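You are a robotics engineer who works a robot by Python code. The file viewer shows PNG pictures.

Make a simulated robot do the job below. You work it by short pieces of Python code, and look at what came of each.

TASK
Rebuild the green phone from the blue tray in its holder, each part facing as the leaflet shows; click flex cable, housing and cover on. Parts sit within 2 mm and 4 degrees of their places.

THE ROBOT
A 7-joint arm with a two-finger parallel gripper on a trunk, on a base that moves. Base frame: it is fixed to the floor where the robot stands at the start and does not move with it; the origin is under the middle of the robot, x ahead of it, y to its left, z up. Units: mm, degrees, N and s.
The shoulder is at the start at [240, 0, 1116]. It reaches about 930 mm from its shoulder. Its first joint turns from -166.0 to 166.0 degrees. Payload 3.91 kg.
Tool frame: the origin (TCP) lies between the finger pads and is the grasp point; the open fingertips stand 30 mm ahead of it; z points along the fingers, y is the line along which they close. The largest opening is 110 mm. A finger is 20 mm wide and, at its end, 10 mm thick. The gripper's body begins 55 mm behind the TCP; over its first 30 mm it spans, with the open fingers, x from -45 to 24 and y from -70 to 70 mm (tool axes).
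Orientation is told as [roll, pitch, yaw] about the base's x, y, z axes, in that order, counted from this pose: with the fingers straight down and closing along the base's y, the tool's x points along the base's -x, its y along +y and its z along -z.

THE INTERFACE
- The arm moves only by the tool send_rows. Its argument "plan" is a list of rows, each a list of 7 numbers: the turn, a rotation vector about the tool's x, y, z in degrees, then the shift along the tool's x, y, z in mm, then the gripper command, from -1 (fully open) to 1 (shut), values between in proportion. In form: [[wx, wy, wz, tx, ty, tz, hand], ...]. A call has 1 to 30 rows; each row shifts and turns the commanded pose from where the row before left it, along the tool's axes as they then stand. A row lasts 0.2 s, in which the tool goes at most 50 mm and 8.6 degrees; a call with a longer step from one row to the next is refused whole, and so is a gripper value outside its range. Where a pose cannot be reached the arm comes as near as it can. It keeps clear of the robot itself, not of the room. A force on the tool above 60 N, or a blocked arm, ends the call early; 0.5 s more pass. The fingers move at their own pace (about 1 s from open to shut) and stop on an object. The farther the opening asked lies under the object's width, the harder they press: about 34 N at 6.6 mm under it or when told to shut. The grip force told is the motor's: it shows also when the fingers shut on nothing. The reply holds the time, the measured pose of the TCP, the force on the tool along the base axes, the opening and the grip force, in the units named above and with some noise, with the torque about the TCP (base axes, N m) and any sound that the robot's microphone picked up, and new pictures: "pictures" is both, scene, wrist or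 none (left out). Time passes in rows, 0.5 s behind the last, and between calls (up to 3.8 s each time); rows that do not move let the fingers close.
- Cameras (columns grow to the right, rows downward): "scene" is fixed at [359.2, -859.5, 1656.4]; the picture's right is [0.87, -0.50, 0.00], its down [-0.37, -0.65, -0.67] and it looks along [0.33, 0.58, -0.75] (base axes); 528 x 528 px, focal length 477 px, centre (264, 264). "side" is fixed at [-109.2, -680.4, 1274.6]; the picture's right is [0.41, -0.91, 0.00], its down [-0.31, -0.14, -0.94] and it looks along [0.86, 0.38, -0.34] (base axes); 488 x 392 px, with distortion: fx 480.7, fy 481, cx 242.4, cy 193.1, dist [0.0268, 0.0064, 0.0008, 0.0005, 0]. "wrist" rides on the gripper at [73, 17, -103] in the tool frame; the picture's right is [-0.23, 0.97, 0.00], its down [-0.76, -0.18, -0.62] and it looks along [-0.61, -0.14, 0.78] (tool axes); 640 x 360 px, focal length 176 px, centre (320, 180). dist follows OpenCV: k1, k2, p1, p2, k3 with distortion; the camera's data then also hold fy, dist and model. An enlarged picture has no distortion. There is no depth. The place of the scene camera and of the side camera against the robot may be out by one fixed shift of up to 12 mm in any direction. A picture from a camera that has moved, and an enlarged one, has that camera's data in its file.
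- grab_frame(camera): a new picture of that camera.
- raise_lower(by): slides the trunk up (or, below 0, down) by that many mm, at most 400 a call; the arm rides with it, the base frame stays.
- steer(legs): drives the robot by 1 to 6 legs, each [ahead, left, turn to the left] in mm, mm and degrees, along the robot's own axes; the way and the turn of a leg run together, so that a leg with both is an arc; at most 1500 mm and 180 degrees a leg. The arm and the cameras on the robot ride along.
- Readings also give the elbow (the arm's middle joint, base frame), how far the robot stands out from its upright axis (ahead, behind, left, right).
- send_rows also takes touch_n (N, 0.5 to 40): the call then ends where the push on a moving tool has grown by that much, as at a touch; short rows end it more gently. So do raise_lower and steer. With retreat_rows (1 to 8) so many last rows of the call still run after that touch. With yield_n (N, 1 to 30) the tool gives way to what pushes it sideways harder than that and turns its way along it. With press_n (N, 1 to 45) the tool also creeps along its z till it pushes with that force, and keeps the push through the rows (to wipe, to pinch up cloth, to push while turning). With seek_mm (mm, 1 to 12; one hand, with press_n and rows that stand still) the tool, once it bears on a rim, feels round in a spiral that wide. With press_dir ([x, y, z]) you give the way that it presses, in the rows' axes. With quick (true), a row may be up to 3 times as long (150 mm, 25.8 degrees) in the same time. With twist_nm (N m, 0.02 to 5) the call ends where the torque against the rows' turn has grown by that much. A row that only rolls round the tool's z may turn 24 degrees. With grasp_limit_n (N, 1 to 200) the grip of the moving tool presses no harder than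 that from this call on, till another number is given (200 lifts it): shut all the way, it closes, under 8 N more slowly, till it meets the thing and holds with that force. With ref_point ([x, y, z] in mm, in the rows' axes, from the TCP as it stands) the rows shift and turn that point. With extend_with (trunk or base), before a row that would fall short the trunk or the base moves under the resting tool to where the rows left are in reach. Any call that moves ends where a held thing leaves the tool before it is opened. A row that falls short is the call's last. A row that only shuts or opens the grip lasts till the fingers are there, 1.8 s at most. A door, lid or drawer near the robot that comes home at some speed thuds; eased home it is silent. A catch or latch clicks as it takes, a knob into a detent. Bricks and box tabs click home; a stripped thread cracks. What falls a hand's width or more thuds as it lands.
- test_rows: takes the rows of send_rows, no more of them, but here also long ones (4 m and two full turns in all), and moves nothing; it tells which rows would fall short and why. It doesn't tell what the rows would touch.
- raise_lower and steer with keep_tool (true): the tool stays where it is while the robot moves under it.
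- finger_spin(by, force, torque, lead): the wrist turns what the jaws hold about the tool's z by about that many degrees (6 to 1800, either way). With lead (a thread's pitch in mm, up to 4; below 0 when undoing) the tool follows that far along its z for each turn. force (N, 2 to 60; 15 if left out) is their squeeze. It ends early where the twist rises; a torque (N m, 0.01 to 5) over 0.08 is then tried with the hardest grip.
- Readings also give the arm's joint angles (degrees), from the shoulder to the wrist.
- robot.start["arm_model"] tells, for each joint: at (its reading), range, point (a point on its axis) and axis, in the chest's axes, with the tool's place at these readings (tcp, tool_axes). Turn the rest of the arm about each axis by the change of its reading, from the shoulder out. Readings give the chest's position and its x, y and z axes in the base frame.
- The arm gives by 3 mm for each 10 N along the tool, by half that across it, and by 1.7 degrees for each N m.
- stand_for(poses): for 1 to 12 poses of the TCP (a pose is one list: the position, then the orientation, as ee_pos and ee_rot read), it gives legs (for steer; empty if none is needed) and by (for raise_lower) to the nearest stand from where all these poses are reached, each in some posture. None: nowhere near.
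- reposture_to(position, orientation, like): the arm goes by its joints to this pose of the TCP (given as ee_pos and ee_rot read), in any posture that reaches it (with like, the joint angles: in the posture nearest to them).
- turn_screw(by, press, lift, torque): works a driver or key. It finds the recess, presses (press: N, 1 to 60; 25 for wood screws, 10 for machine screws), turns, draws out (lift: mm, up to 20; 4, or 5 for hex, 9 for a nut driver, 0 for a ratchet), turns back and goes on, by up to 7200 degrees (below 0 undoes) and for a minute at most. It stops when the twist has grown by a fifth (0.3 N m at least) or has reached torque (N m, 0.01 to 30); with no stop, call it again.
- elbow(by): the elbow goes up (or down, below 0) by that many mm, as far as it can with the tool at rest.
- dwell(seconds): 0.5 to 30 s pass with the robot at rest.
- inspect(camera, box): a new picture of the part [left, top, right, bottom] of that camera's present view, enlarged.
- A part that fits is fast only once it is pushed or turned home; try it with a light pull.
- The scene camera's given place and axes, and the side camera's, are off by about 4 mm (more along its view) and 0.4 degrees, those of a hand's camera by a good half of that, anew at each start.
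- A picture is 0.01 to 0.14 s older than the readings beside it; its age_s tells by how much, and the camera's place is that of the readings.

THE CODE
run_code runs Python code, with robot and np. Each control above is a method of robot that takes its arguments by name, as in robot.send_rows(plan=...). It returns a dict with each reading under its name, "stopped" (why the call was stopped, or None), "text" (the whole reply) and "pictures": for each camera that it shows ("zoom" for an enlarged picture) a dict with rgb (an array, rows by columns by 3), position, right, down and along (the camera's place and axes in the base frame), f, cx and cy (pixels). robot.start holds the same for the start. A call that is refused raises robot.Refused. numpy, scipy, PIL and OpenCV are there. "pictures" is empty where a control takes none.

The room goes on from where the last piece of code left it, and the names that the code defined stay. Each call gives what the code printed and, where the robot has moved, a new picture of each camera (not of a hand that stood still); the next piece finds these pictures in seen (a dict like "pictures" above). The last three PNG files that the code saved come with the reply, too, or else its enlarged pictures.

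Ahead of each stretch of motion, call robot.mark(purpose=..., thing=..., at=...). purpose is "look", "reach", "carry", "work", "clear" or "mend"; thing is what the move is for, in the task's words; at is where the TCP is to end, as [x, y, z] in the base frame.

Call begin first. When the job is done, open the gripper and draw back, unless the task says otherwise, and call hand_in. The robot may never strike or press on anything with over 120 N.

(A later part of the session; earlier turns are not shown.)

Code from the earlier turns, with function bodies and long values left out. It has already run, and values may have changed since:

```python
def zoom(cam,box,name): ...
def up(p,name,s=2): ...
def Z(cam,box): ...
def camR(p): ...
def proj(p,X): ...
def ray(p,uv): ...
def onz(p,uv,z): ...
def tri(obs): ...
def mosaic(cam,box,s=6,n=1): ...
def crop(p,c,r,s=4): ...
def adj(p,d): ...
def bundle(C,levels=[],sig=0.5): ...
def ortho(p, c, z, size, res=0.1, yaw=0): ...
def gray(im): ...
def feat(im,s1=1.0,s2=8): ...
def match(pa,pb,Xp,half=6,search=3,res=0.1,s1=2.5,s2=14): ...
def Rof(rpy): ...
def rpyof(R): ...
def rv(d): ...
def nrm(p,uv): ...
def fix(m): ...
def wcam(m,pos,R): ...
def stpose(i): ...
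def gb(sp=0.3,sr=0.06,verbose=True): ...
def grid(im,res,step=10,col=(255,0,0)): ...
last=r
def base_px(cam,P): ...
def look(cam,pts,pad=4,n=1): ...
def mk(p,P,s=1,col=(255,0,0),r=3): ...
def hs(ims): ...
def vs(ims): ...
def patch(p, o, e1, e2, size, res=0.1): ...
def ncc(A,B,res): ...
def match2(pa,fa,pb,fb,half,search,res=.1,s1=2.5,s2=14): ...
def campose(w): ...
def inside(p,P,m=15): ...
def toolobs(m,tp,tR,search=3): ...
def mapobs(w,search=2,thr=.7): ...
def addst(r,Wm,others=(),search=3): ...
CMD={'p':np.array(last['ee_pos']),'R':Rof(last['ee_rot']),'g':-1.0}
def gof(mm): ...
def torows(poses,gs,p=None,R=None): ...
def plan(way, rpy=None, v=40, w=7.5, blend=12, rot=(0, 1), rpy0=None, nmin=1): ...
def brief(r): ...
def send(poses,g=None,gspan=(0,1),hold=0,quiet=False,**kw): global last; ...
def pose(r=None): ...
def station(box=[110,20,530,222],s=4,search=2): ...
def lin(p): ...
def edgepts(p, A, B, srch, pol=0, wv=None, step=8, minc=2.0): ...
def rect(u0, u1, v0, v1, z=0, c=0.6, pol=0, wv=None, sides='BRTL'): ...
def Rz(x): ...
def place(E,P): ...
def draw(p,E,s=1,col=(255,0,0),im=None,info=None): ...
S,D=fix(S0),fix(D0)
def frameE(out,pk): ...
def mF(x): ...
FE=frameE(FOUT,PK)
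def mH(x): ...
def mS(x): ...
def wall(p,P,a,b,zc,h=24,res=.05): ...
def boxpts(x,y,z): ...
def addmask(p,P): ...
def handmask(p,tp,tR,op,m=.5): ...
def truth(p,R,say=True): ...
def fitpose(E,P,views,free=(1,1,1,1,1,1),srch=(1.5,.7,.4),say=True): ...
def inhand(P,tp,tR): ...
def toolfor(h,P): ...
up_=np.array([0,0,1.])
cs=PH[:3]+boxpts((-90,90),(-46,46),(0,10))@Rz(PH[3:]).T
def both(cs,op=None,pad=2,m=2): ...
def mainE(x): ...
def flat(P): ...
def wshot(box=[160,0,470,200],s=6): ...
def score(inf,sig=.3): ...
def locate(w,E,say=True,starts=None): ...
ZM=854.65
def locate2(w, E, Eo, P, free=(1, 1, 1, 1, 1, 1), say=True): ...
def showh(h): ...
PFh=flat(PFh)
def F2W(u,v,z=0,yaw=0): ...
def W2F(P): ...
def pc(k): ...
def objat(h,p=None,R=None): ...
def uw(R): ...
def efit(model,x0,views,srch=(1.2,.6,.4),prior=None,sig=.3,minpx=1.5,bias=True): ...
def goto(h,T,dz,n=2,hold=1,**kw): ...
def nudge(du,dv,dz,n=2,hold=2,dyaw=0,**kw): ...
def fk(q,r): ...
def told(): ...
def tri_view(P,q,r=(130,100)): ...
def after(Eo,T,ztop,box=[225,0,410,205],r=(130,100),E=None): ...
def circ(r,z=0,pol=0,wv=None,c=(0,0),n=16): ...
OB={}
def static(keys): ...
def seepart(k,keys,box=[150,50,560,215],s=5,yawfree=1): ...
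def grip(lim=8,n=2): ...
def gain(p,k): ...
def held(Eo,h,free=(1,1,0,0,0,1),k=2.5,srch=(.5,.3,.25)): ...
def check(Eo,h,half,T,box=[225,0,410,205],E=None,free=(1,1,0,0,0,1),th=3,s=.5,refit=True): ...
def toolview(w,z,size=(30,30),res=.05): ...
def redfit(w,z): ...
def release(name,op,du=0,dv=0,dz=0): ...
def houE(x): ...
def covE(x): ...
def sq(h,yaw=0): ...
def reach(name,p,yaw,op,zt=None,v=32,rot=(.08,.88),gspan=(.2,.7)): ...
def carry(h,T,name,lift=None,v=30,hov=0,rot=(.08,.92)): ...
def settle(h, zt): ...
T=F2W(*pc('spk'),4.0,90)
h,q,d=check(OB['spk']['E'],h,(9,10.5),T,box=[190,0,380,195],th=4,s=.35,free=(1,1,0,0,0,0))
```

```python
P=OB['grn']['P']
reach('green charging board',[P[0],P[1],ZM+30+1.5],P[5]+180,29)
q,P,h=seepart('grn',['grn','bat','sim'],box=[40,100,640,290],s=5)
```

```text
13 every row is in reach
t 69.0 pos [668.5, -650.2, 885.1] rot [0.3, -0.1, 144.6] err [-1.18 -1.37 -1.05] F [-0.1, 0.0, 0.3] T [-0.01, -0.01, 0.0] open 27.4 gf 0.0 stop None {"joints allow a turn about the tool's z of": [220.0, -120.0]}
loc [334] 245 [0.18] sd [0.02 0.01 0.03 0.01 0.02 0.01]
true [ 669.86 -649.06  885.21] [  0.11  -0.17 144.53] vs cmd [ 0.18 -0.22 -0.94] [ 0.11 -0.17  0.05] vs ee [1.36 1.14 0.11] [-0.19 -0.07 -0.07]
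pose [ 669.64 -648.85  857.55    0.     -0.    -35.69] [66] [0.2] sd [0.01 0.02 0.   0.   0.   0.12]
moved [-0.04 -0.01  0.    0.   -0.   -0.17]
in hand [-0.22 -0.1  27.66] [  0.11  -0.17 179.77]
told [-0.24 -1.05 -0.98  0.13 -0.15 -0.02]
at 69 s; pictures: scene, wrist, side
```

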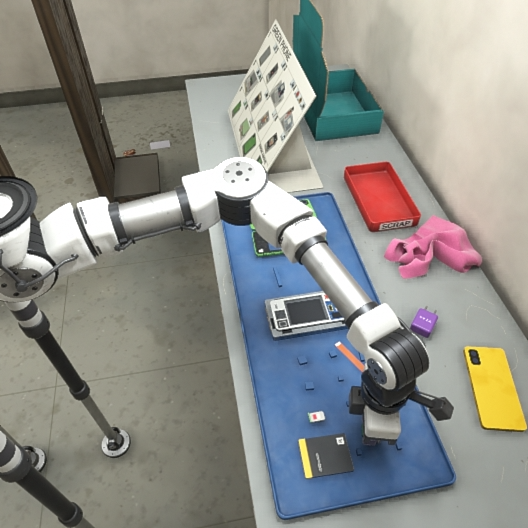

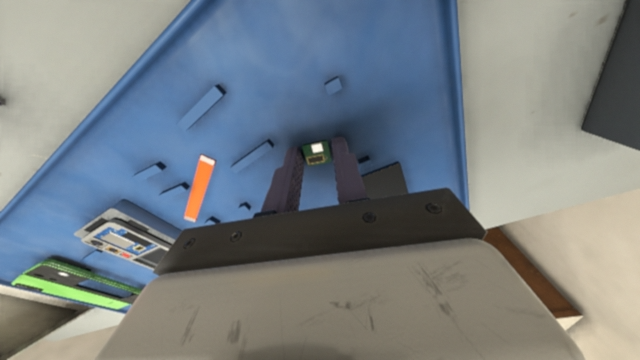

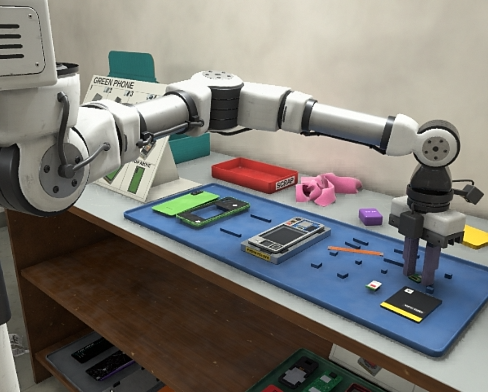

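```python
grip(7)
h,im=held(OB['grn']['E'],sq(h,180),(1,1,0,0,0,0),k=2)
assert 19.5<last['opening']<22
T=F2W(*pc('grn'),2.8,180)
def carry(h,T,name,lift=None,v=30,hov=0,rot=(.08,.92)):
    p,R=toolfor(h,T);p0=CMD['p'];zt=max(p0[2]+14,p[2]+hov+14) if lift is None else lift
    ps=plan2([np.r_[p0[:2],zt+2],np.r_[p[:2],zt],p+hov*up_],uw(R),v)
    t=robot.test_rows(plan=torows(ps[:30],[0]*30))['text'];print(len(ps),t);assert t.startswith('every row')
    robot.mark(purpose='carry',thing=name,at=p.round(1).tolist())
    return send(ps,hold=1)
def plan2(way,rpy,v):
    # the turn gets its own even profile in time, begun once the tool has lifted and ended before it comes down
    a=uw(CMD['R']);b=np.array(rpy,float);ang=abs(b[2]-a[2]);n=int(np.ceil(ang/8.4))+6 if ang>30 else 1
    ps=plan(way,a,v=v,blend=6,nmin=n,rpy0=a);n=len(ps);w=np.ones(n);w[:3]=[0,0,.5];w[-3:]=[.5,.15,0];f=np.cumsum(w)/w.sum()
    return [(p,Rof(a+(b-a)*k)) for (p,_),k in zip(ps,f)]
carry(h,T,'green charging board into its pocket',hov=3.2)
h,q,d=check(OB['grn']['E'],h,(10.5,10.7),T,box=[230,100,440,215],th=2.8,s=.5,free=(1,1,0,0,0,0))
```

```text
t 70.4 pos [668.9, -649.8, 885.2] rot [0.3, -0.1, 144.6] err [-0.96 -0.74 -0.01] F [-0.8, 0.0, 0.8] T [-0.01, 0.01, -0.02] open 20.6 gf 7.8 stop None {'mean force': [-0.29, -0.2, 0.1], "joints allow a turn about the tool's z of": [220.0, -120.0]}
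pose [ 669.87 -649.51  857.55    0.      0.    -35.47] [23] [0.13] sd [0.02 0.02 0.   0.   0.   0.  ]
in hand [ 0.35  0.31 27.66] [   0.11   -0.17 -180.  ]
26 every row is in reach
t 76.0 pos [653.8, -379.8, 910.2] rot [0.1, -0.3, -18.4] err [-1.73  0.24  0.55] F [0.5, 0.4, 0.3] T [0.0, -0.01, 0.0] open 20.6 gf 8.2 stop None {"joints allow a turn about the tool's z of": [50.0, -290.0]}
pose [ 655.32 -379.59  881.99    0.     -0.    161.2 ] [26] [0.06] sd [0.01 0.02 0.   0.   0.   0.  ]
in hand [ 0.43  0.31 27.66] [   0.11   -0.17 -180.  ]
loc [133] 132 [0.05] sd [0.06 0.06 0.03 0.09 0.12 0.03]
true [ 655.1  -380.14  910.32] [  0.2   -0.29 -18.43] vs cmd [-0.43 -0.1   0.66] [ 0.09 -0.13  0.36] vs ee [ 1.3  -0.34  0.12] [ 0.1   0.01 -0.03]
OFF [-0.4  -0.19  3.86 -0.09  0.13  0.36] told [-1.53 -0.79 -0.04 -0.09  0.13  0.06]
at 76 s; pictures: scene, wrist, side, a.png
```

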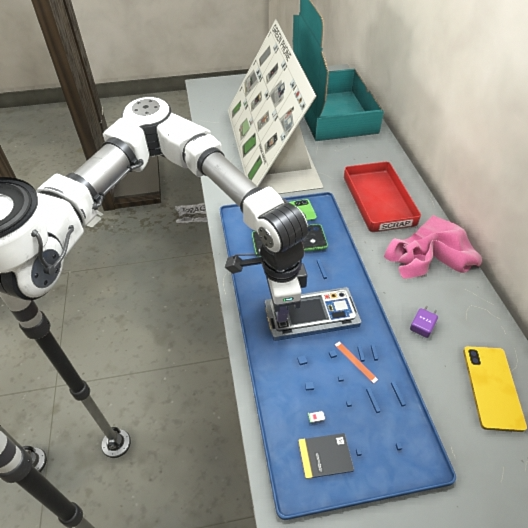

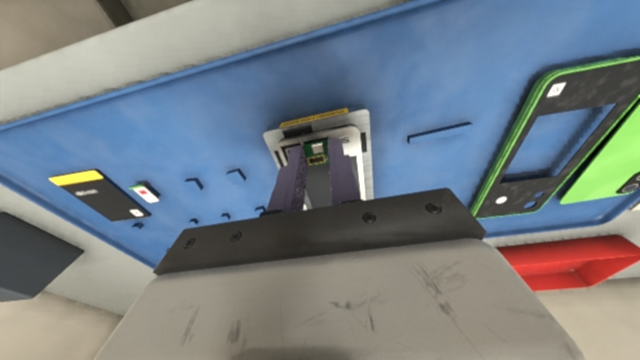

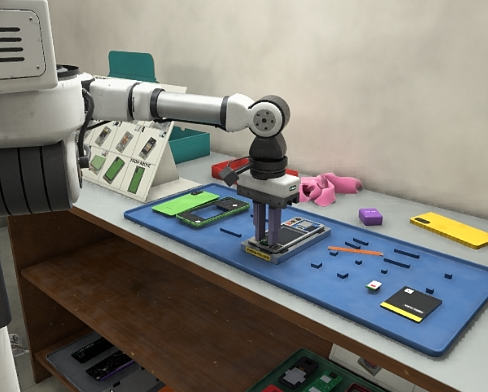

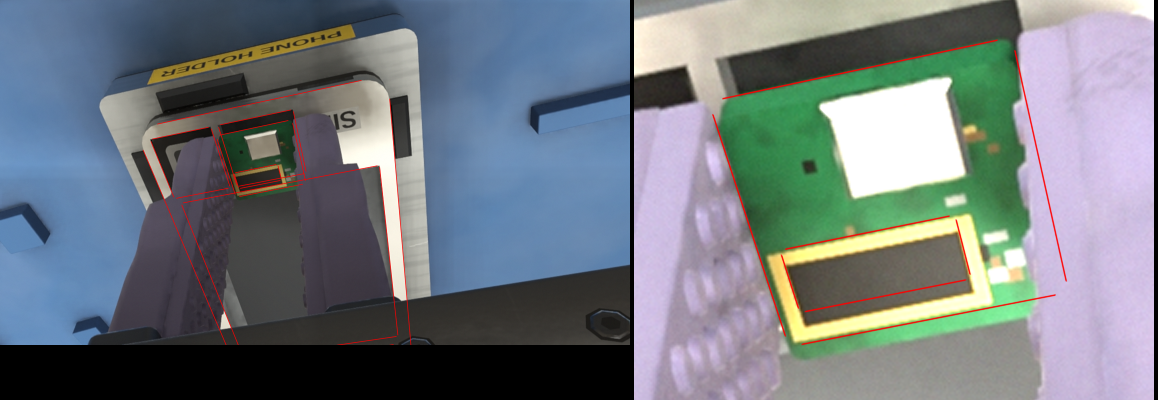

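```python
def held(Eo,h,free=(1,1,0,0,0,1),k=2,srch=(.45,.3,.25),box=[266,122,372,182],r=(130,100)):
    w=gain(wshot(box),k);handmask(w,w['tp']+w['tR']@[0,.19,0],w['tR'],last['opening']+.4,0)
    pr=np.where(np.array(free)>0,np.array(free)*3.,1e-4);best=None
    for dx in(0,-.5,.5,-1,1):
        x,inf=efit(lambda x:[place(Eo,x)],objat((h[0]+[dx,0,0],h[1])),[w],srch=srch,prior=pr)
        sc=int((np.abs(inf['rr'][0])*.3<.6).sum())
        if best is None or sc>best[0]:best=(sc,x,inf)
    sc,P,inf=best;h=inhand(P,w['tp'],w['tR']);print(sc,inf['n'],inf['med'],end=' ');showh(h)
    return h,draw(crop(w,proj(w,P[:3]),r,200/r[1]),place(Eo,P))
h,q,d=check(OB['grn']['E'],sq(h,180),(10.5,10.7),T,box=[230,100,440,215],th=2.8,s=.5,free=(1,1,0,0,0,0))
```

```text
39 [39] [0.16] in hand [-0.94  0.31 27.66] [  0.11  -0.17 180.  ]
loc [134] 132 [0.05] sd [0.06 0.06 0.03 0.09 0.12 0.03]
true [ 655.06 -380.14  910.31] [  0.22  -0.37 -18.43] vs cmd [-0.04 -0.   -0.01] [ 0.01 -0.08  0.01] vs ee [ 1.26 -0.34  0.11] [ 0.12 -0.07 -0.03]
OFF [ 0.97 -0.18  3.86 -0.11  0.21  0.37] told [-1.49 -0.79 -0.03 -0.1   0.21  0.06]
at 76 s; pictures: a.png
```

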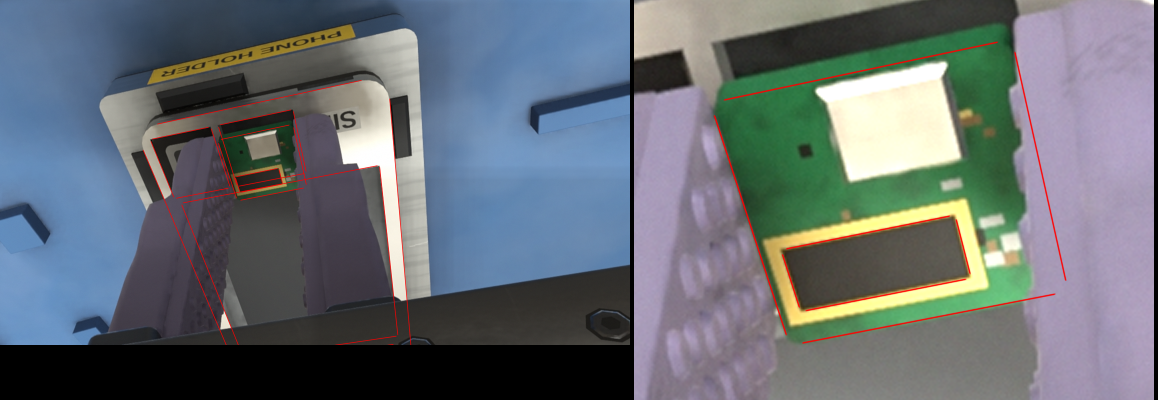

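```python
nudge(-d[0],-d[1]-.1,-.7-d[2],n=3,hold=2)
h,q,d=check(OB['grn']['E'],h,(10.5,10.7),T,box=[230,100,440,215],th=2.8,s=.5,free=(1,1,0,0,0,0))
if max(abs(d[0]),abs(d[1]))<.5 and d[2]<-.2:
    release('green charging board',27)
    PGs,q=after(OB['grn']['E'][4:],T,-1.4,box=[230,100,440,215],r=(65,50))
```

```text
t 77.5 pos [653.0, -379.4, 906.0] rot [0.1, -0.3, -18.4] err [-1.17  0.35  0.25] F [0.5, 1.5, 2.9] T [-0.02, 0.0, -0.02] open 20.6 gf 7.9 stop None {'mean force': [0.41, 0.75, 1.17], "joints allow a turn about the tool's z of": [50.0, -290.0]}
27 [31] [0.05] in hand [-0.92  0.32 27.66] [  0.11  -0.17 180.  ]
loc [109] 105 [0.07] sd [0.05 0.06 0.03 0.1  0.12 0.03]
true [ 653.95 -380.4   905.86] [  0.22  -0.39 -18.36] vs cmd [-0.22 -0.65  0.12] [ 0.   -0.02  0.06] vs ee [ 0.95 -1.   -0.14] [ 0.12 -0.09  0.04]
OFF [-0.01 -0.77 -0.58 -0.11  0.23  0.43] told [-0.79 -0.53 -1.09 -0.15  0.24  0.06]
at 78 s; pictures: scene, wrist, side, a.png
```

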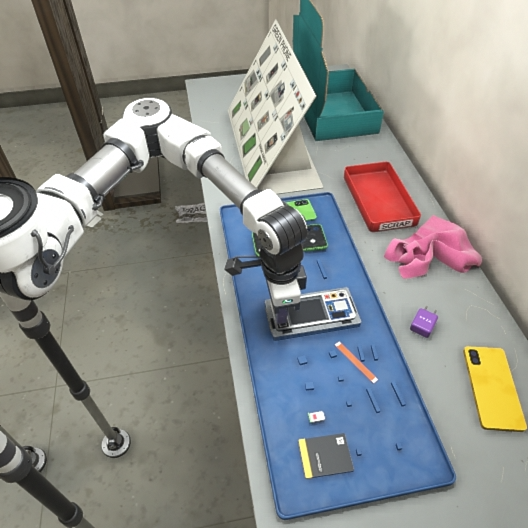

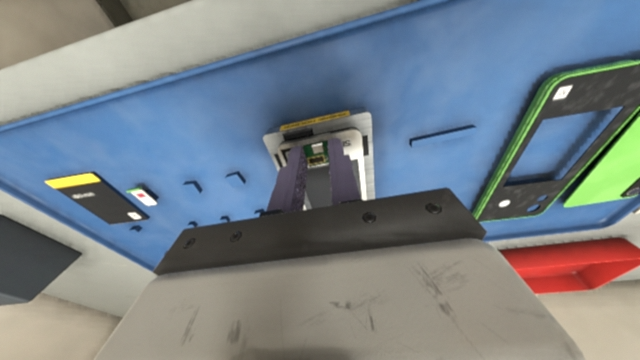

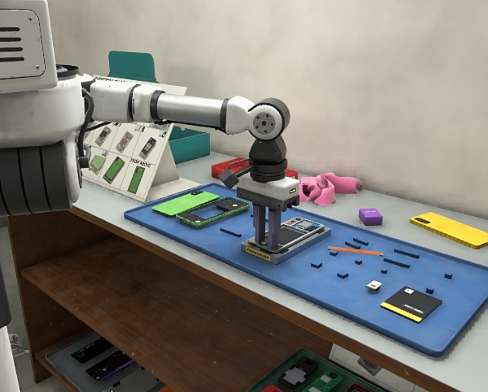

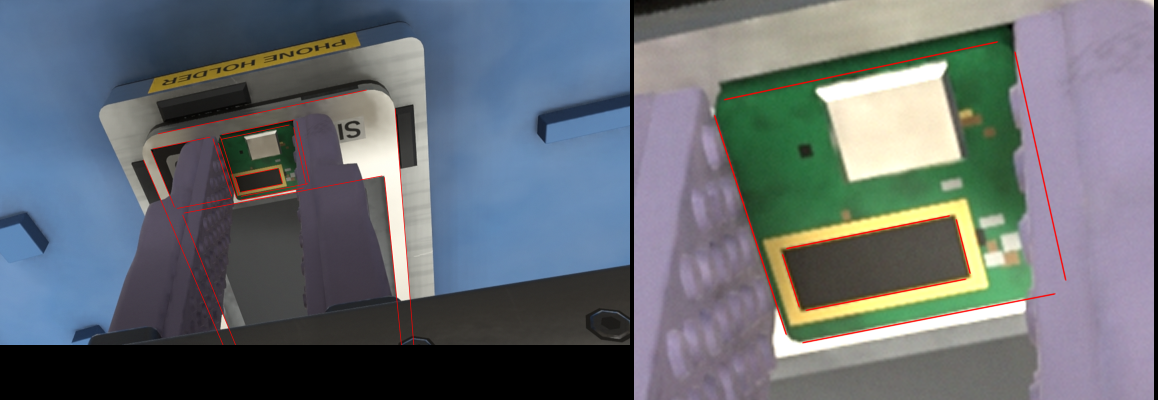

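```python
nudge(0,.85,0,n=1,hold=2)
h,q,d=check(OB['grn']['E'],h,(10.5,10.7),T,box=[230,100,440,215],th=2.8,s=.5,free=(1,1,0,0,0,0))
if max(abs(d[0]),abs(d[1]))<.6 and d[2]<-.1:
    release('green charging board',27)
    PGs,q=after(OB['grn']['E'][4:],T,-1.4,box=[230,100,440,215],r=(65,50))
```

```text
t 78.2 pos [653.0, -379.4, 906.0] rot [0.1, -0.3, -18.4] err [-1.23  0.19  0.14] F [-0.3, -0.4, 2.1] T [0.02, 0.03, -0.02] open 20.6 gf 8.2 stop None {'mean force': [0.23, 0.02, 2.36], "joints allow a turn about the tool's z of": [50.0, -290.0]}
27 [33] [0.05] in hand [-0.91  0.32 27.66] [   0.11   -0.17 -180.  ]
loc [110] 108 [0.06] sd [0.05 0.06 0.03 0.1  0.12 0.03]
true [ 653.97 -380.36  905.83] [  0.17  -0.38 -18.39] vs cmd [-0.26 -0.77 -0.04] [-0.05  0.01 -0.03] vs ee [ 0.97 -0.96 -0.17] [ 0.07 -0.08  0.01]
OFF [-0.01 -0.75 -0.62 -0.06  0.22  0.41] told [-0.85 -0.5  -1.08 -0.12  0.25  0.08]
at 78 s; pictures: scene, wrist, side, a.png
```

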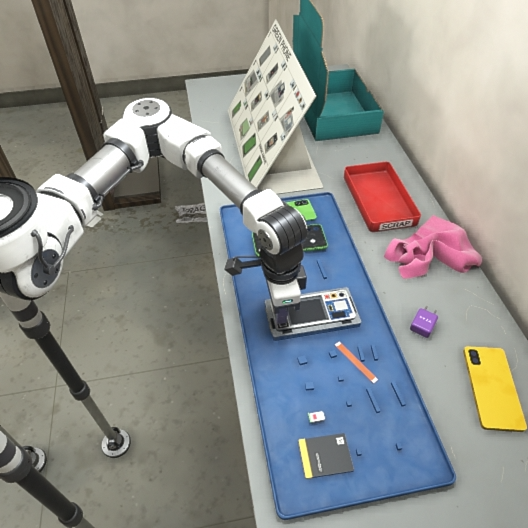

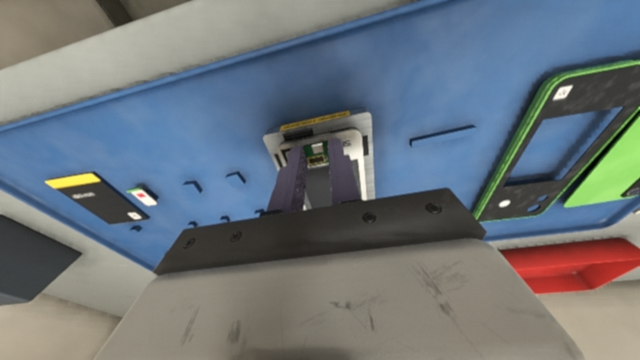

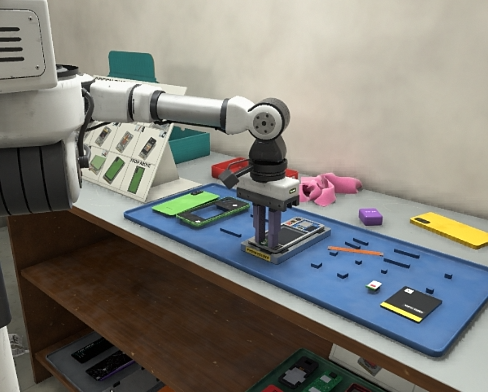

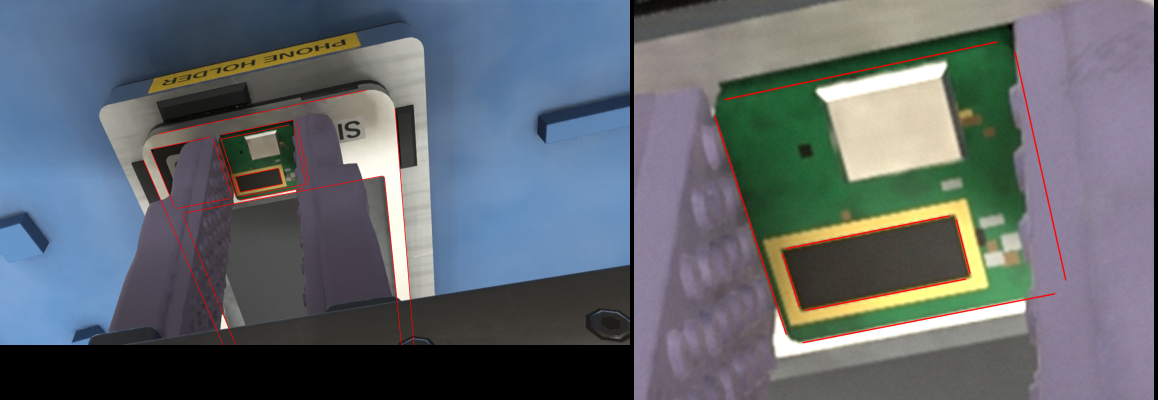

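```python
nudge(0,.8,.35,n=1,hold=2)
h,q,d=check(OB['grn']['E'],h,(10.5,10.7),T,box=[230,100,440,215],th=2.8,s=.5,free=(1,1,0,0,0,0))
if max(abs(d[0]),abs(d[1]))<.6 and d[2]<-.1:
    release('green charging board',27)
    PGs,q=after(OB['grn']['E'][4:],T,-1.4,box=[230,100,440,215],r=(65,50))
```

```text
t 78.9 pos [653.2, -378.9, 906.0] rot [0.0, -0.2, -18.4] err [-1.03  0.7  -0.18] F [-0.7, -0.5, 1.8] T [0.03, 0.04, 0.0] open 20.6 gf 8.0 stop None {'mean force': [0.19, -1.07, 3.18], "joints allow a turn about the tool's z of": [50.0, -290.0]}
28 [31] [0.05] in hand [-0.92  0.31 27.66] [   0.11   -0.17 -180.  ]
loc [106] 103 [0.07] sd [0.05 0.06 0.03 0.1  0.12 0.03]
true [ 654.11 -379.94  905.83] [  0.16  -0.38 -18.37] vs cmd [-0.12 -0.33 -0.35] [-0.01  0.    0.02] vs ee [ 0.91 -1.04 -0.17] [ 0.16 -0.18  0.03]
OFF [-0.01 -0.32 -0.62 -0.05  0.21  0.42] told [-0.37 -0.12 -0.62 -0.08  0.12  0.18]
t 79.9 pos [653.3, -379.7, 904.9] rot [0.0, -0.2, -18.4] err [-0.81  0.24 -0.93] F [-0.4, -2.2, 2.2] T [0.0, 0.06, 0.01] open 26.5 gf 0.0 stop None {'mean force': [-0.56, -1.3, 2.41], "joints allow a turn about the tool's z of": [50.0, -290.0]}
loc [155] 149 [0.09] sd [0.03 0.04 0.04 0.07 0.05 0.04]
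true [ 654.36 -379.58  905.75] [ -0.09  -0.18 -18.4 ] vs cmd [ 0.25  0.36 -0.08] [-0.24  0.2  -0.03] vs ee [1.06 0.12 0.85] [-0.09  0.02 -0.  ]
pose [ 655.47 -379.62  874.62    0.14   -0.27  161.59] [26, 0, 2] [0.01, None, 0.36] sd [0.07 0.07 0.14 0.85 0.74 0.51]
SEAT [ 0.08  0.02  0.02  0.14 -0.27  0.39] top -1.3784768543928294
at 80 s; pictures: scene, wrist, side, a.png
```

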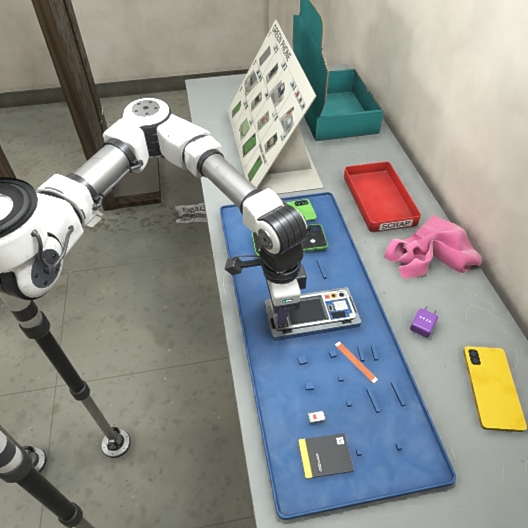

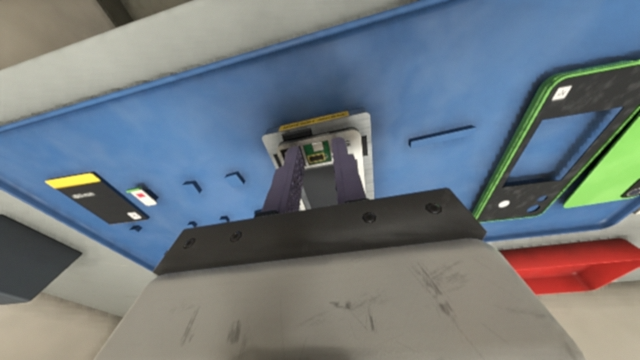

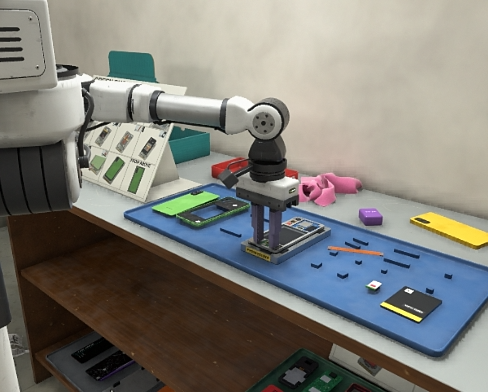

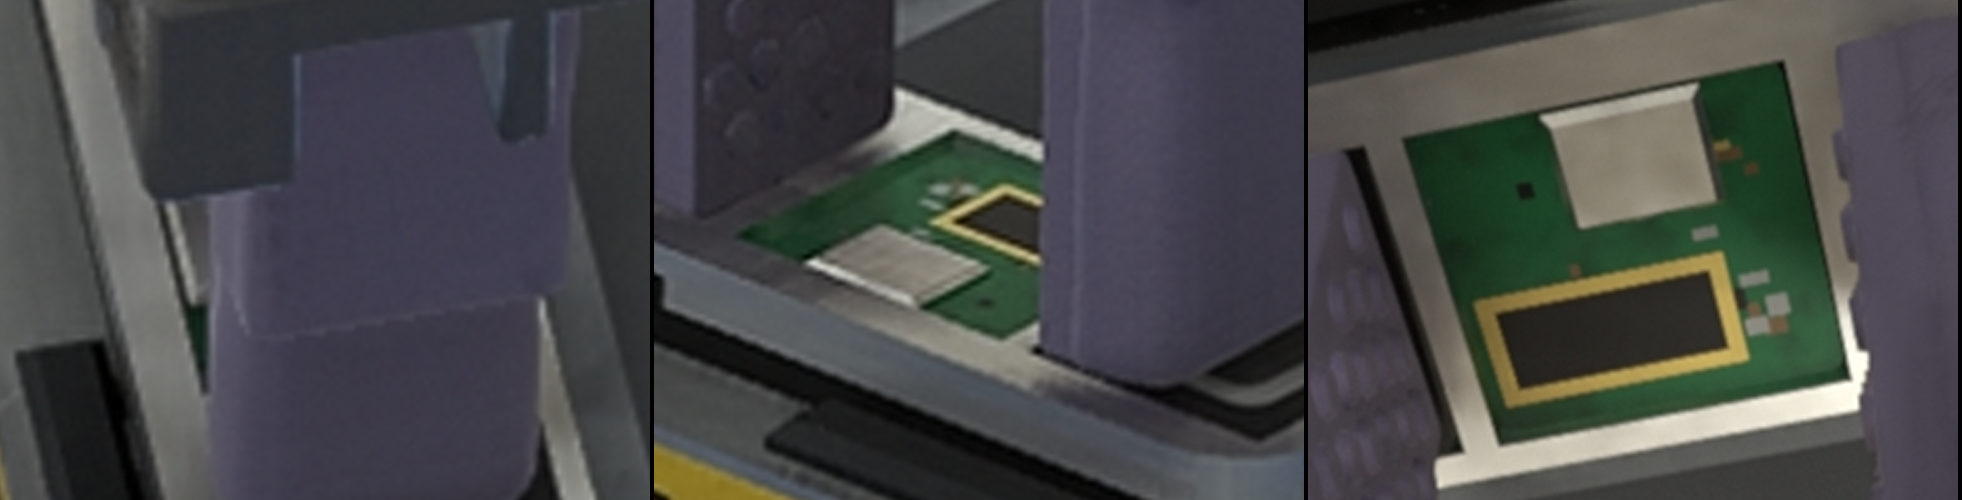

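```python
CMD['p'][2]-=.6
P=OB['bat']['P']
reach('battery',[P[0],P[1],ZM+30+1.7],P[5],70)
q,P,h=seepart('bat',['bat','sim'],box=[230,70,560,215],s=5)
def reframe():
    global PFh
    v=both(cs);P=fitpose(FE,PFh,v,srch=(.8,.5,.4));print('frame moved',W2F(P));PFh=np.r_[P[:2],PFh[2],0,0,P[5]];return v
v=reframe();up(v[0],'b.png',2)
```

```text
14 every row is in reach
t 83.5 pos [583.0, -648.0, 886.3] rot [0.3, -0.2, -21.5] err [-0.44 -0.1  -0.05] F [0.5, -1.0, 0.6] T [0.0, -0.02, -0.03] open 69.7 gf 0.0 stop None {"joints allow a turn about the tool's z of": [70.0, -270.0]}
loc [295] 268 [0.08] sd [0.01 0.02 0.02 0.03 0.02 0.01]
true [ 583.68 -648.28  886.16] [  0.17   0.02 -21.42] vs cmd [ 0.24 -0.39 -0.19] [ 0.17  0.02 -0.21] vs ee [ 0.68 -0.28 -0.14] [-0.13  0.22  0.08]
pose [ 583.44 -647.9   858.72   -0.     -0.    -21.22] [255] [0.1] sd [0.01 0.01 0.   0.   0.   0.01]
moved [-0.   -0.01 -0.   -0.   -0.   -0.01]
in hand [ 0.36  0.18 27.44] [-0.17 -0.02  0.2 ]
told [ 0.29 -1.31 -0.01  0.08 -0.12  0.12]
pose [ 718.27 -399.25  875.94   -0.01    0.01  -18.8 ] [281, 306] [0.14, 0.08] sd [0.02 0.01 0.01 0.01 0.01 0.01]
frame moved [-0.09  0.2  -0.06 -0.01  0.01 -0.01]
at 84 s; pictures: scene, wrist, side, a.png, b.png
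```

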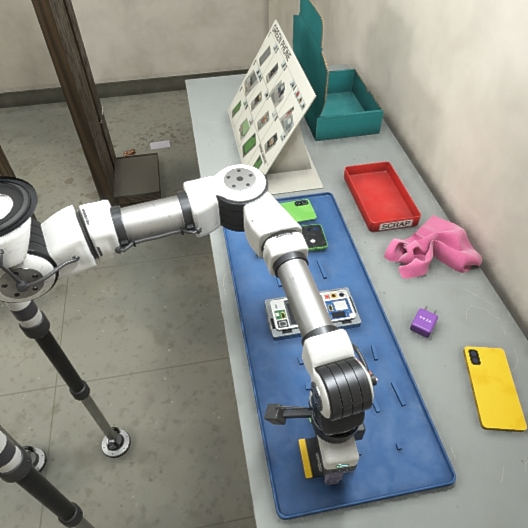

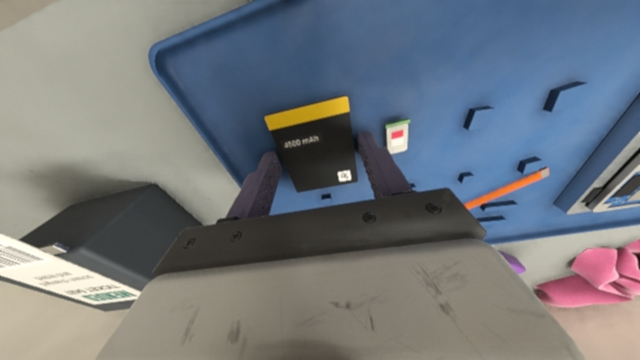

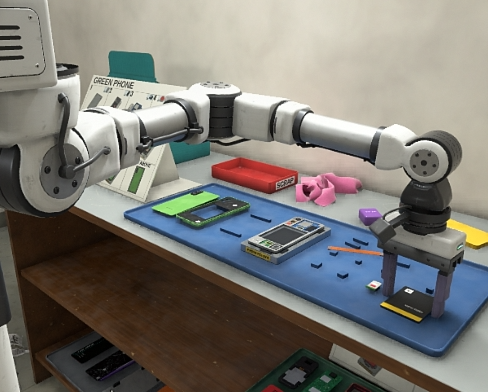

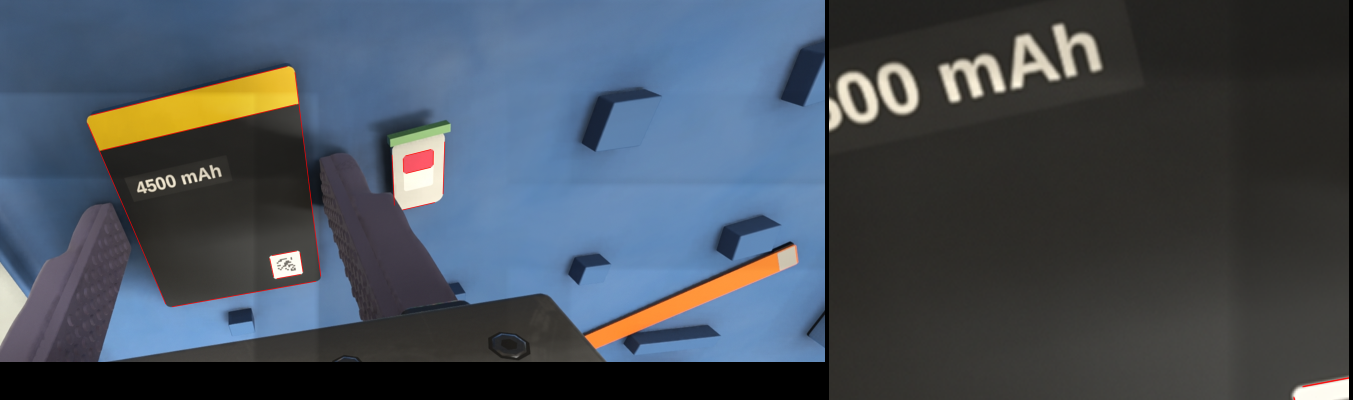

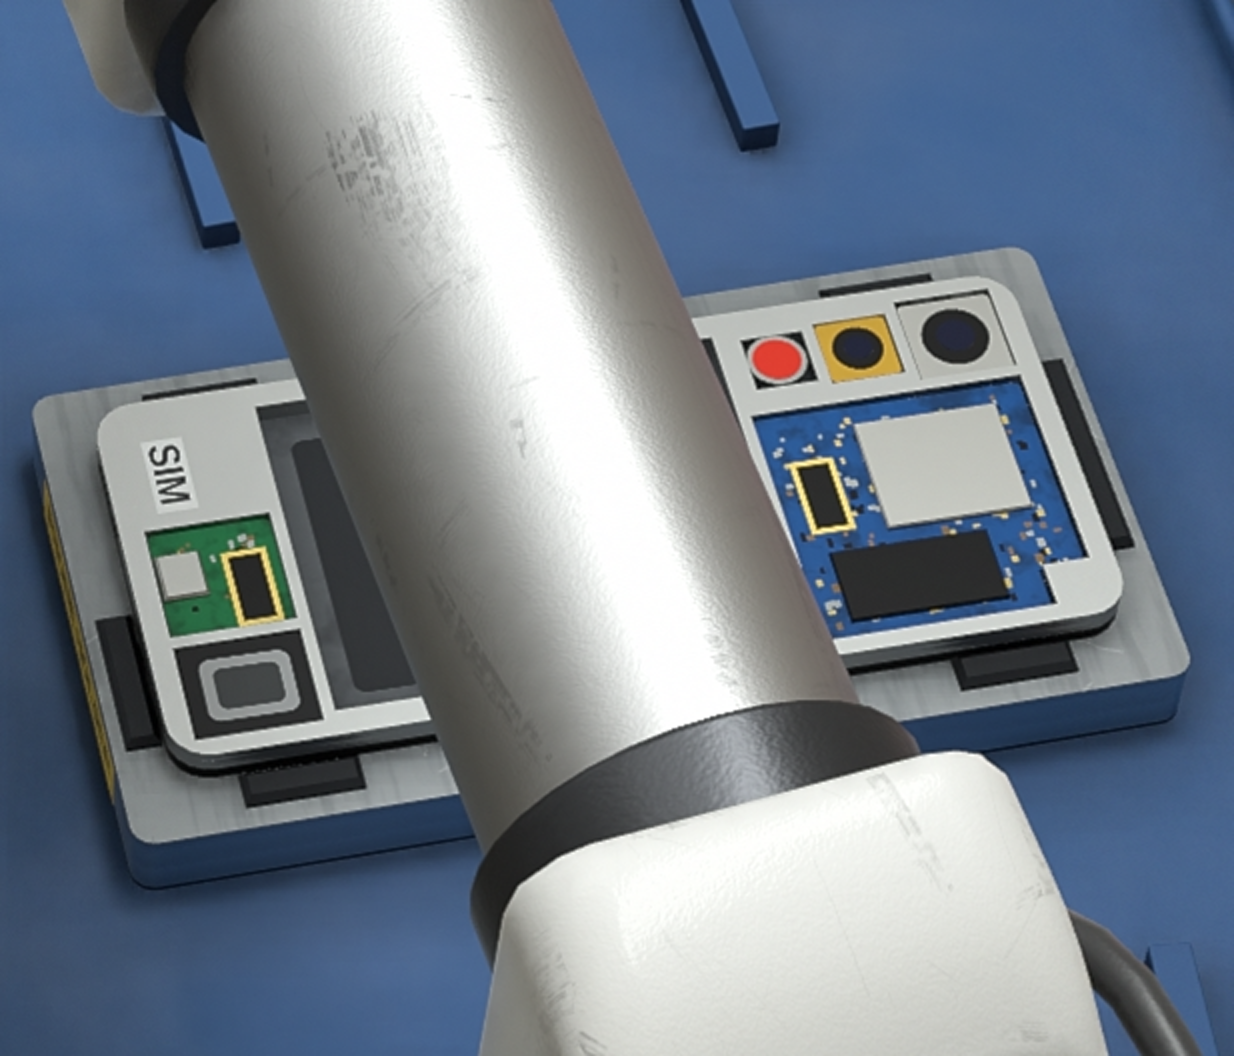

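```python
grip(12)
BB=[250,85,375,200]
h,im=held(OB['bat']['E'],sq(h),(1,1,.02,0,0,1),k=1.5,box=BB,r=(330,330))
assert 60<last['opening']<63
T=F2W(*pc('bat'),4.0,180)
carry(h,T,'battery into its bay',hov=3.5)
h,im=held(OB['bat']['E'],h,(1,1,.02,.05,1,1),k=1.5,box=BB,r=(330,330))
h,q,d=check(OB['bat']['E'],h,(39.7,31.2),T,box=[190,0,400,215],th=4,s=.6,refit=False)
```

```text
t 84.9 pos [583.0, -647.9, 886.4] rot [0.3, -0.2, -21.5] err [-0.68  0.38  0.24] F [0.8, 0.0, -0.5] T [0.02, 0.04, 0.0] open 61.6 gf 10.0 stop None {'mean force': [0.11, 0.05, -0.15], "joints allow a turn about the tool's z of": [70.0, -270.0]}
265 [265] [0.09] in hand [ 0.32  0.2  27.46] [-0.17 -0.02  0.2 ]
28 every row is in reach
t 90.9 pos [704.5, -393.2, 909.7] rot [0.2, 0.0, 160.9] err [-1.16  1.43 -1.25] F [0.3, 0.4, -0.6] T [-0.06, 0.02, -0.01] open 61.6 gf 9.9 stop None {"joints allow a turn about the tool's z of": [220.0, -120.0]}
232 [256] [0.07] in hand [ 0.29  0.25 27.57] [-0.26 -0.11  0.18]
loc [678] 571 [0.13] sd [0.01 0.02 0.02 0.03 0.01 0.  ]
true [ 704.56 -391.98  910.44] [  0.26   0.14 161.  ] vs cmd [-1.1   2.65 -0.51] [0.09 0.13 0.  ] vs ee [0.06 1.22 0.74] [0.06 0.14 0.1 ]
OFF [-1.87  2.06  2.88  0.    0.04 -0.03] told [-0.35 -2.07 -0.97 -0.06 -0.09  0.11]
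at 91 s; pictures: scene, wrist, side, a.png
```

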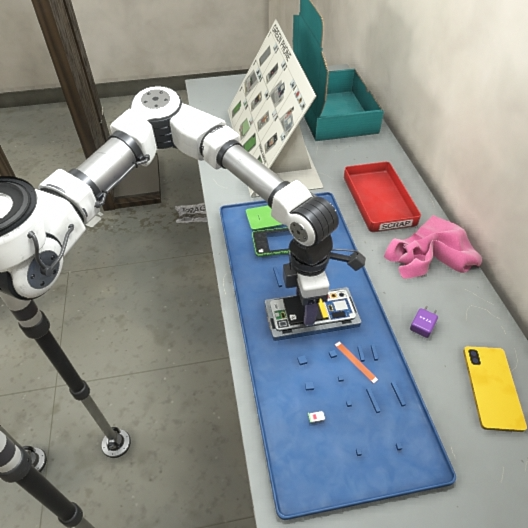

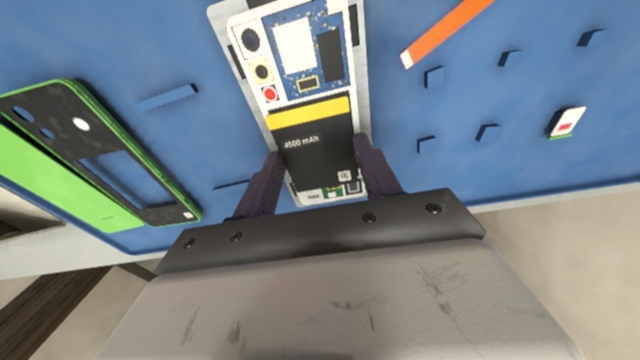

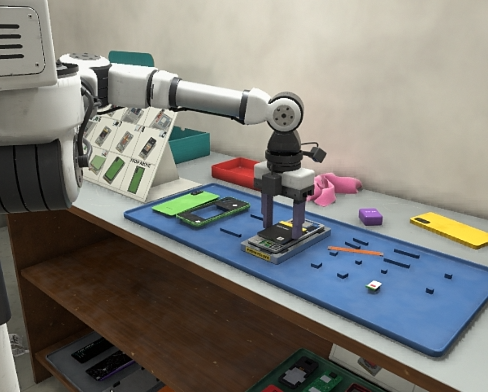

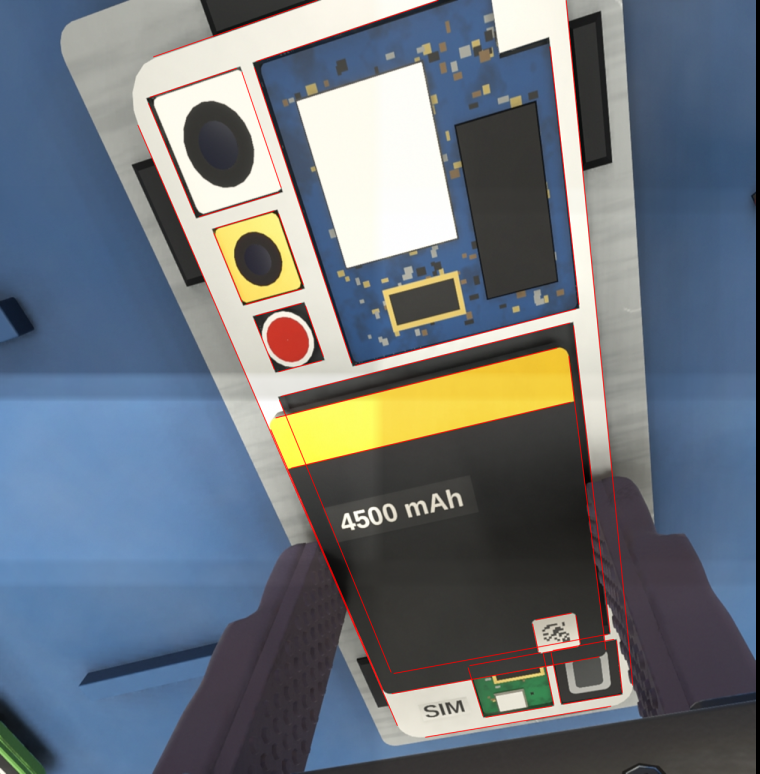

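```python
nudge(-d[0],-d[1],-1.1-d[2],n=4,hold=1)
def bchk():
    global h,q,d
    h,im=held(OB['bat']['E'],h,(1,1,.005,.05,1,1),k=1.5,box=BB,r=(330,330))
    h,q,d=check(OB['bat']['E'],h,(39.7,31.2),T,box=[190,0,400,215],th=4,s=.5,refit=False)
    if max(abs(d[0]),abs(d[1]))<.55 and d[2]<-.4:
        release('battery',68.5)
        return after(OB['bat']['E'][4:],T,-.2,box=[190,0,400,215],r=(190,150))
res=bchk()
```

```text
t 91.9 pos [704.6, -395.6, 906.1] rot [0.2, 0.0, 160.8] err [-1.06 -1.07 -0.36] F [-0.3, -0.4, -1.9] T [-0.02, 0.0, -0.03] open 61.6 gf 10.3 stop None {"joints allow a turn about the tool's z of": [220.0, -120.0]}
243 [255] [0.08] in hand [ 0.27  0.18 27.59] [-0.11 -0.13  0.22]
loc [647] 515 [0.13] sd [0.01 0.02 0.02 0.03 0.02 0.  ]
true [ 705.21 -394.81  906.43] [  0.22   0.19 160.94] vs cmd [-0.45 -0.27 -0.03] [-0.04  0.04 -0.06] vs ee [0.61 0.79 0.33] [0.02 0.19 0.14]
OFF [-0.34 -0.32 -1.16  0.11  0.05 -0.04] told [-0.08 -1.17 -0.99 -0.11 -0.09  0.02]
t 92.7 pos [704.6, -395.6, 906.1] rot [0.2, 0.0, 160.8] err [-0.61 -0.79 -0.33] F [0.6, -0.1, 0.5] T [0.02, 0.0, -0.01] open 68.9 gf 0.1 stop None {'mean force': [-0.1, -0.05, -0.4], "joints allow a turn about the tool's z of": [220.0, -120.0]}
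loc [933] 740 [0.12] sd [0.01 0.01 0.01 0.02 0.01 0.  ]
true [ 705.25 -394.89  906.49] [  0.14   0.1  160.93] vs cmd [ 0.04 -0.09  0.06] [-0.09 -0.09 -0.  ] vs ee [0.65 0.71 0.39] [-0.06  0.1   0.13]
pose [ 705.54 -395.23  875.84   -0.03   -0.11  161.13] [82, 15, 20] [0.02, 0.12, 0.03] sd [0.01 0.02 0.03 0.1  0.04 0.03]
SEAT [-0.25 -0.32  0.04 -0.03 -0.11 -0.07] top -0.1573681432802232
at 93 s; pictures: scene, wrist, side, a.png
```

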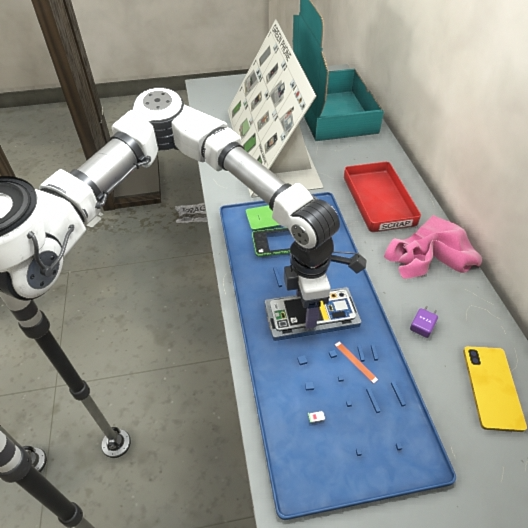

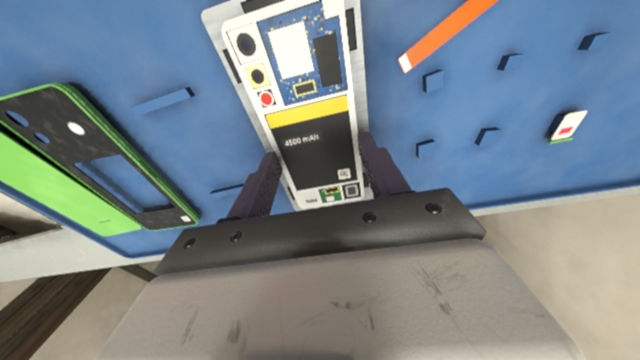

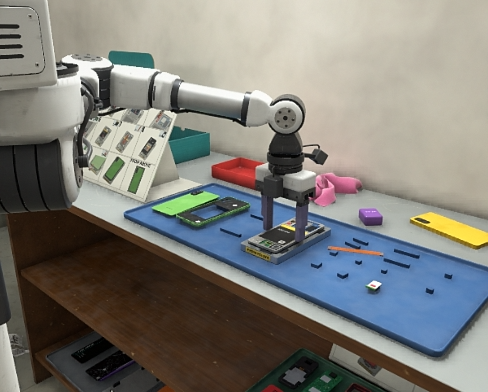

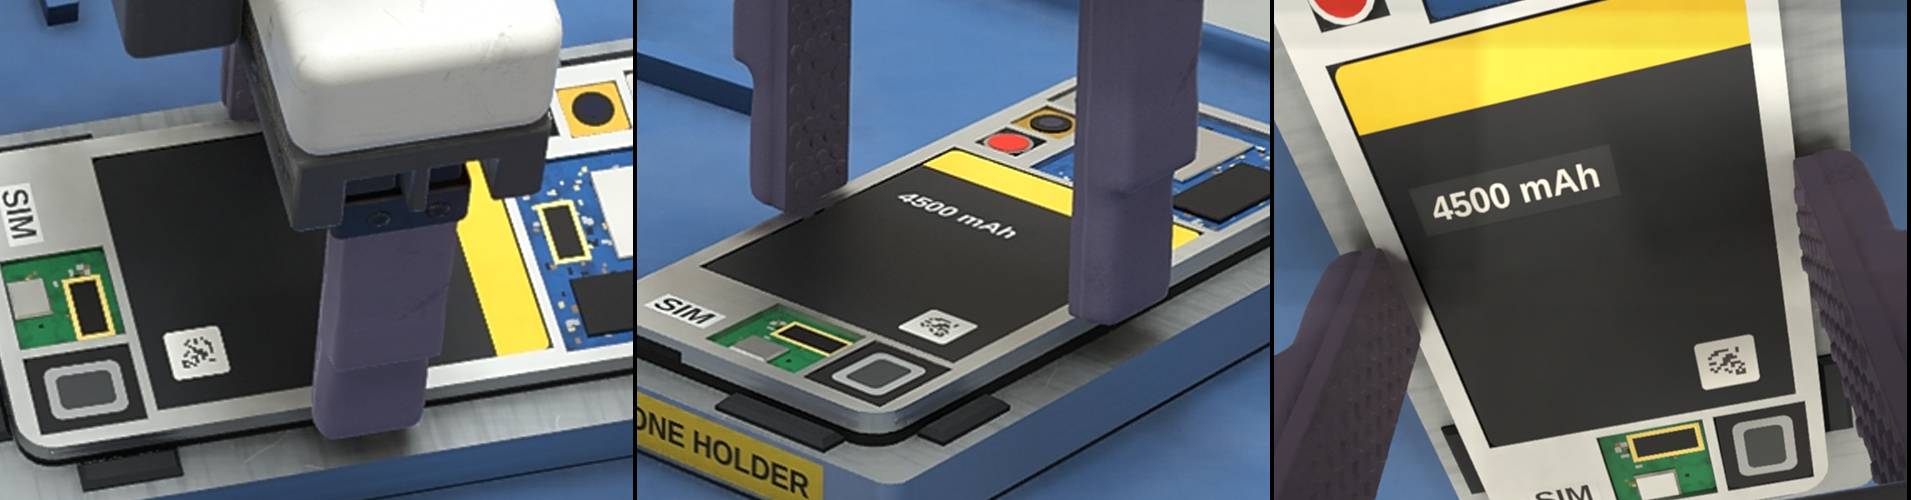

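```python
q=res[1]
SOC={}
for k,c in(('main',(36.8,-3.6)),('grn',(-61,-4))):
    x,inf=efit(lambda x:[place(rect(x[0]-x[2],x[0]+x[2],x[1]-x[3],x[1]+x[3],z=-1.25,pol=-1,c=.4),PFh)],[*c,2.75,6.5],[q],srch=(.5,.3,.3));SOC[k]=x;print(k,x,inf['med'])
e1=onz(S,((338-212)*6,(344-180)*6),ZM+2);e2=onz(S,((375-212)*6,(381-180)*6),ZM+2)
fc=(e1+e2)/2;fy=np.degrees(np.arctan2(*(e1-e2)[1::-1]));print(fc,fy)
v=[look('scene',[e1,e2],8,n=2),look('side',[e1,e2],8,n=3)]
wf=wshot([385,0,510,90])
up(hs([grid(ortho(m,fc,ZM+2,(50,120),.1,fy),.1,5) for m in v+[wf]]),'a.png',1)
up(hs([crop(v[1],proj(v[1],e),(50,35),8)['rgb'] for e in(e1,e2)]),'b.png',1)
```

```text
main [36.86 -3.6   2.78  6.5 ] [0.1]
grn [-61.06  -3.96   2.72   6.48] [0.08]
[ 730.97 -531.81  856.65] 97.70249748894562
at 93 s; pictures: a.png, b.png
```

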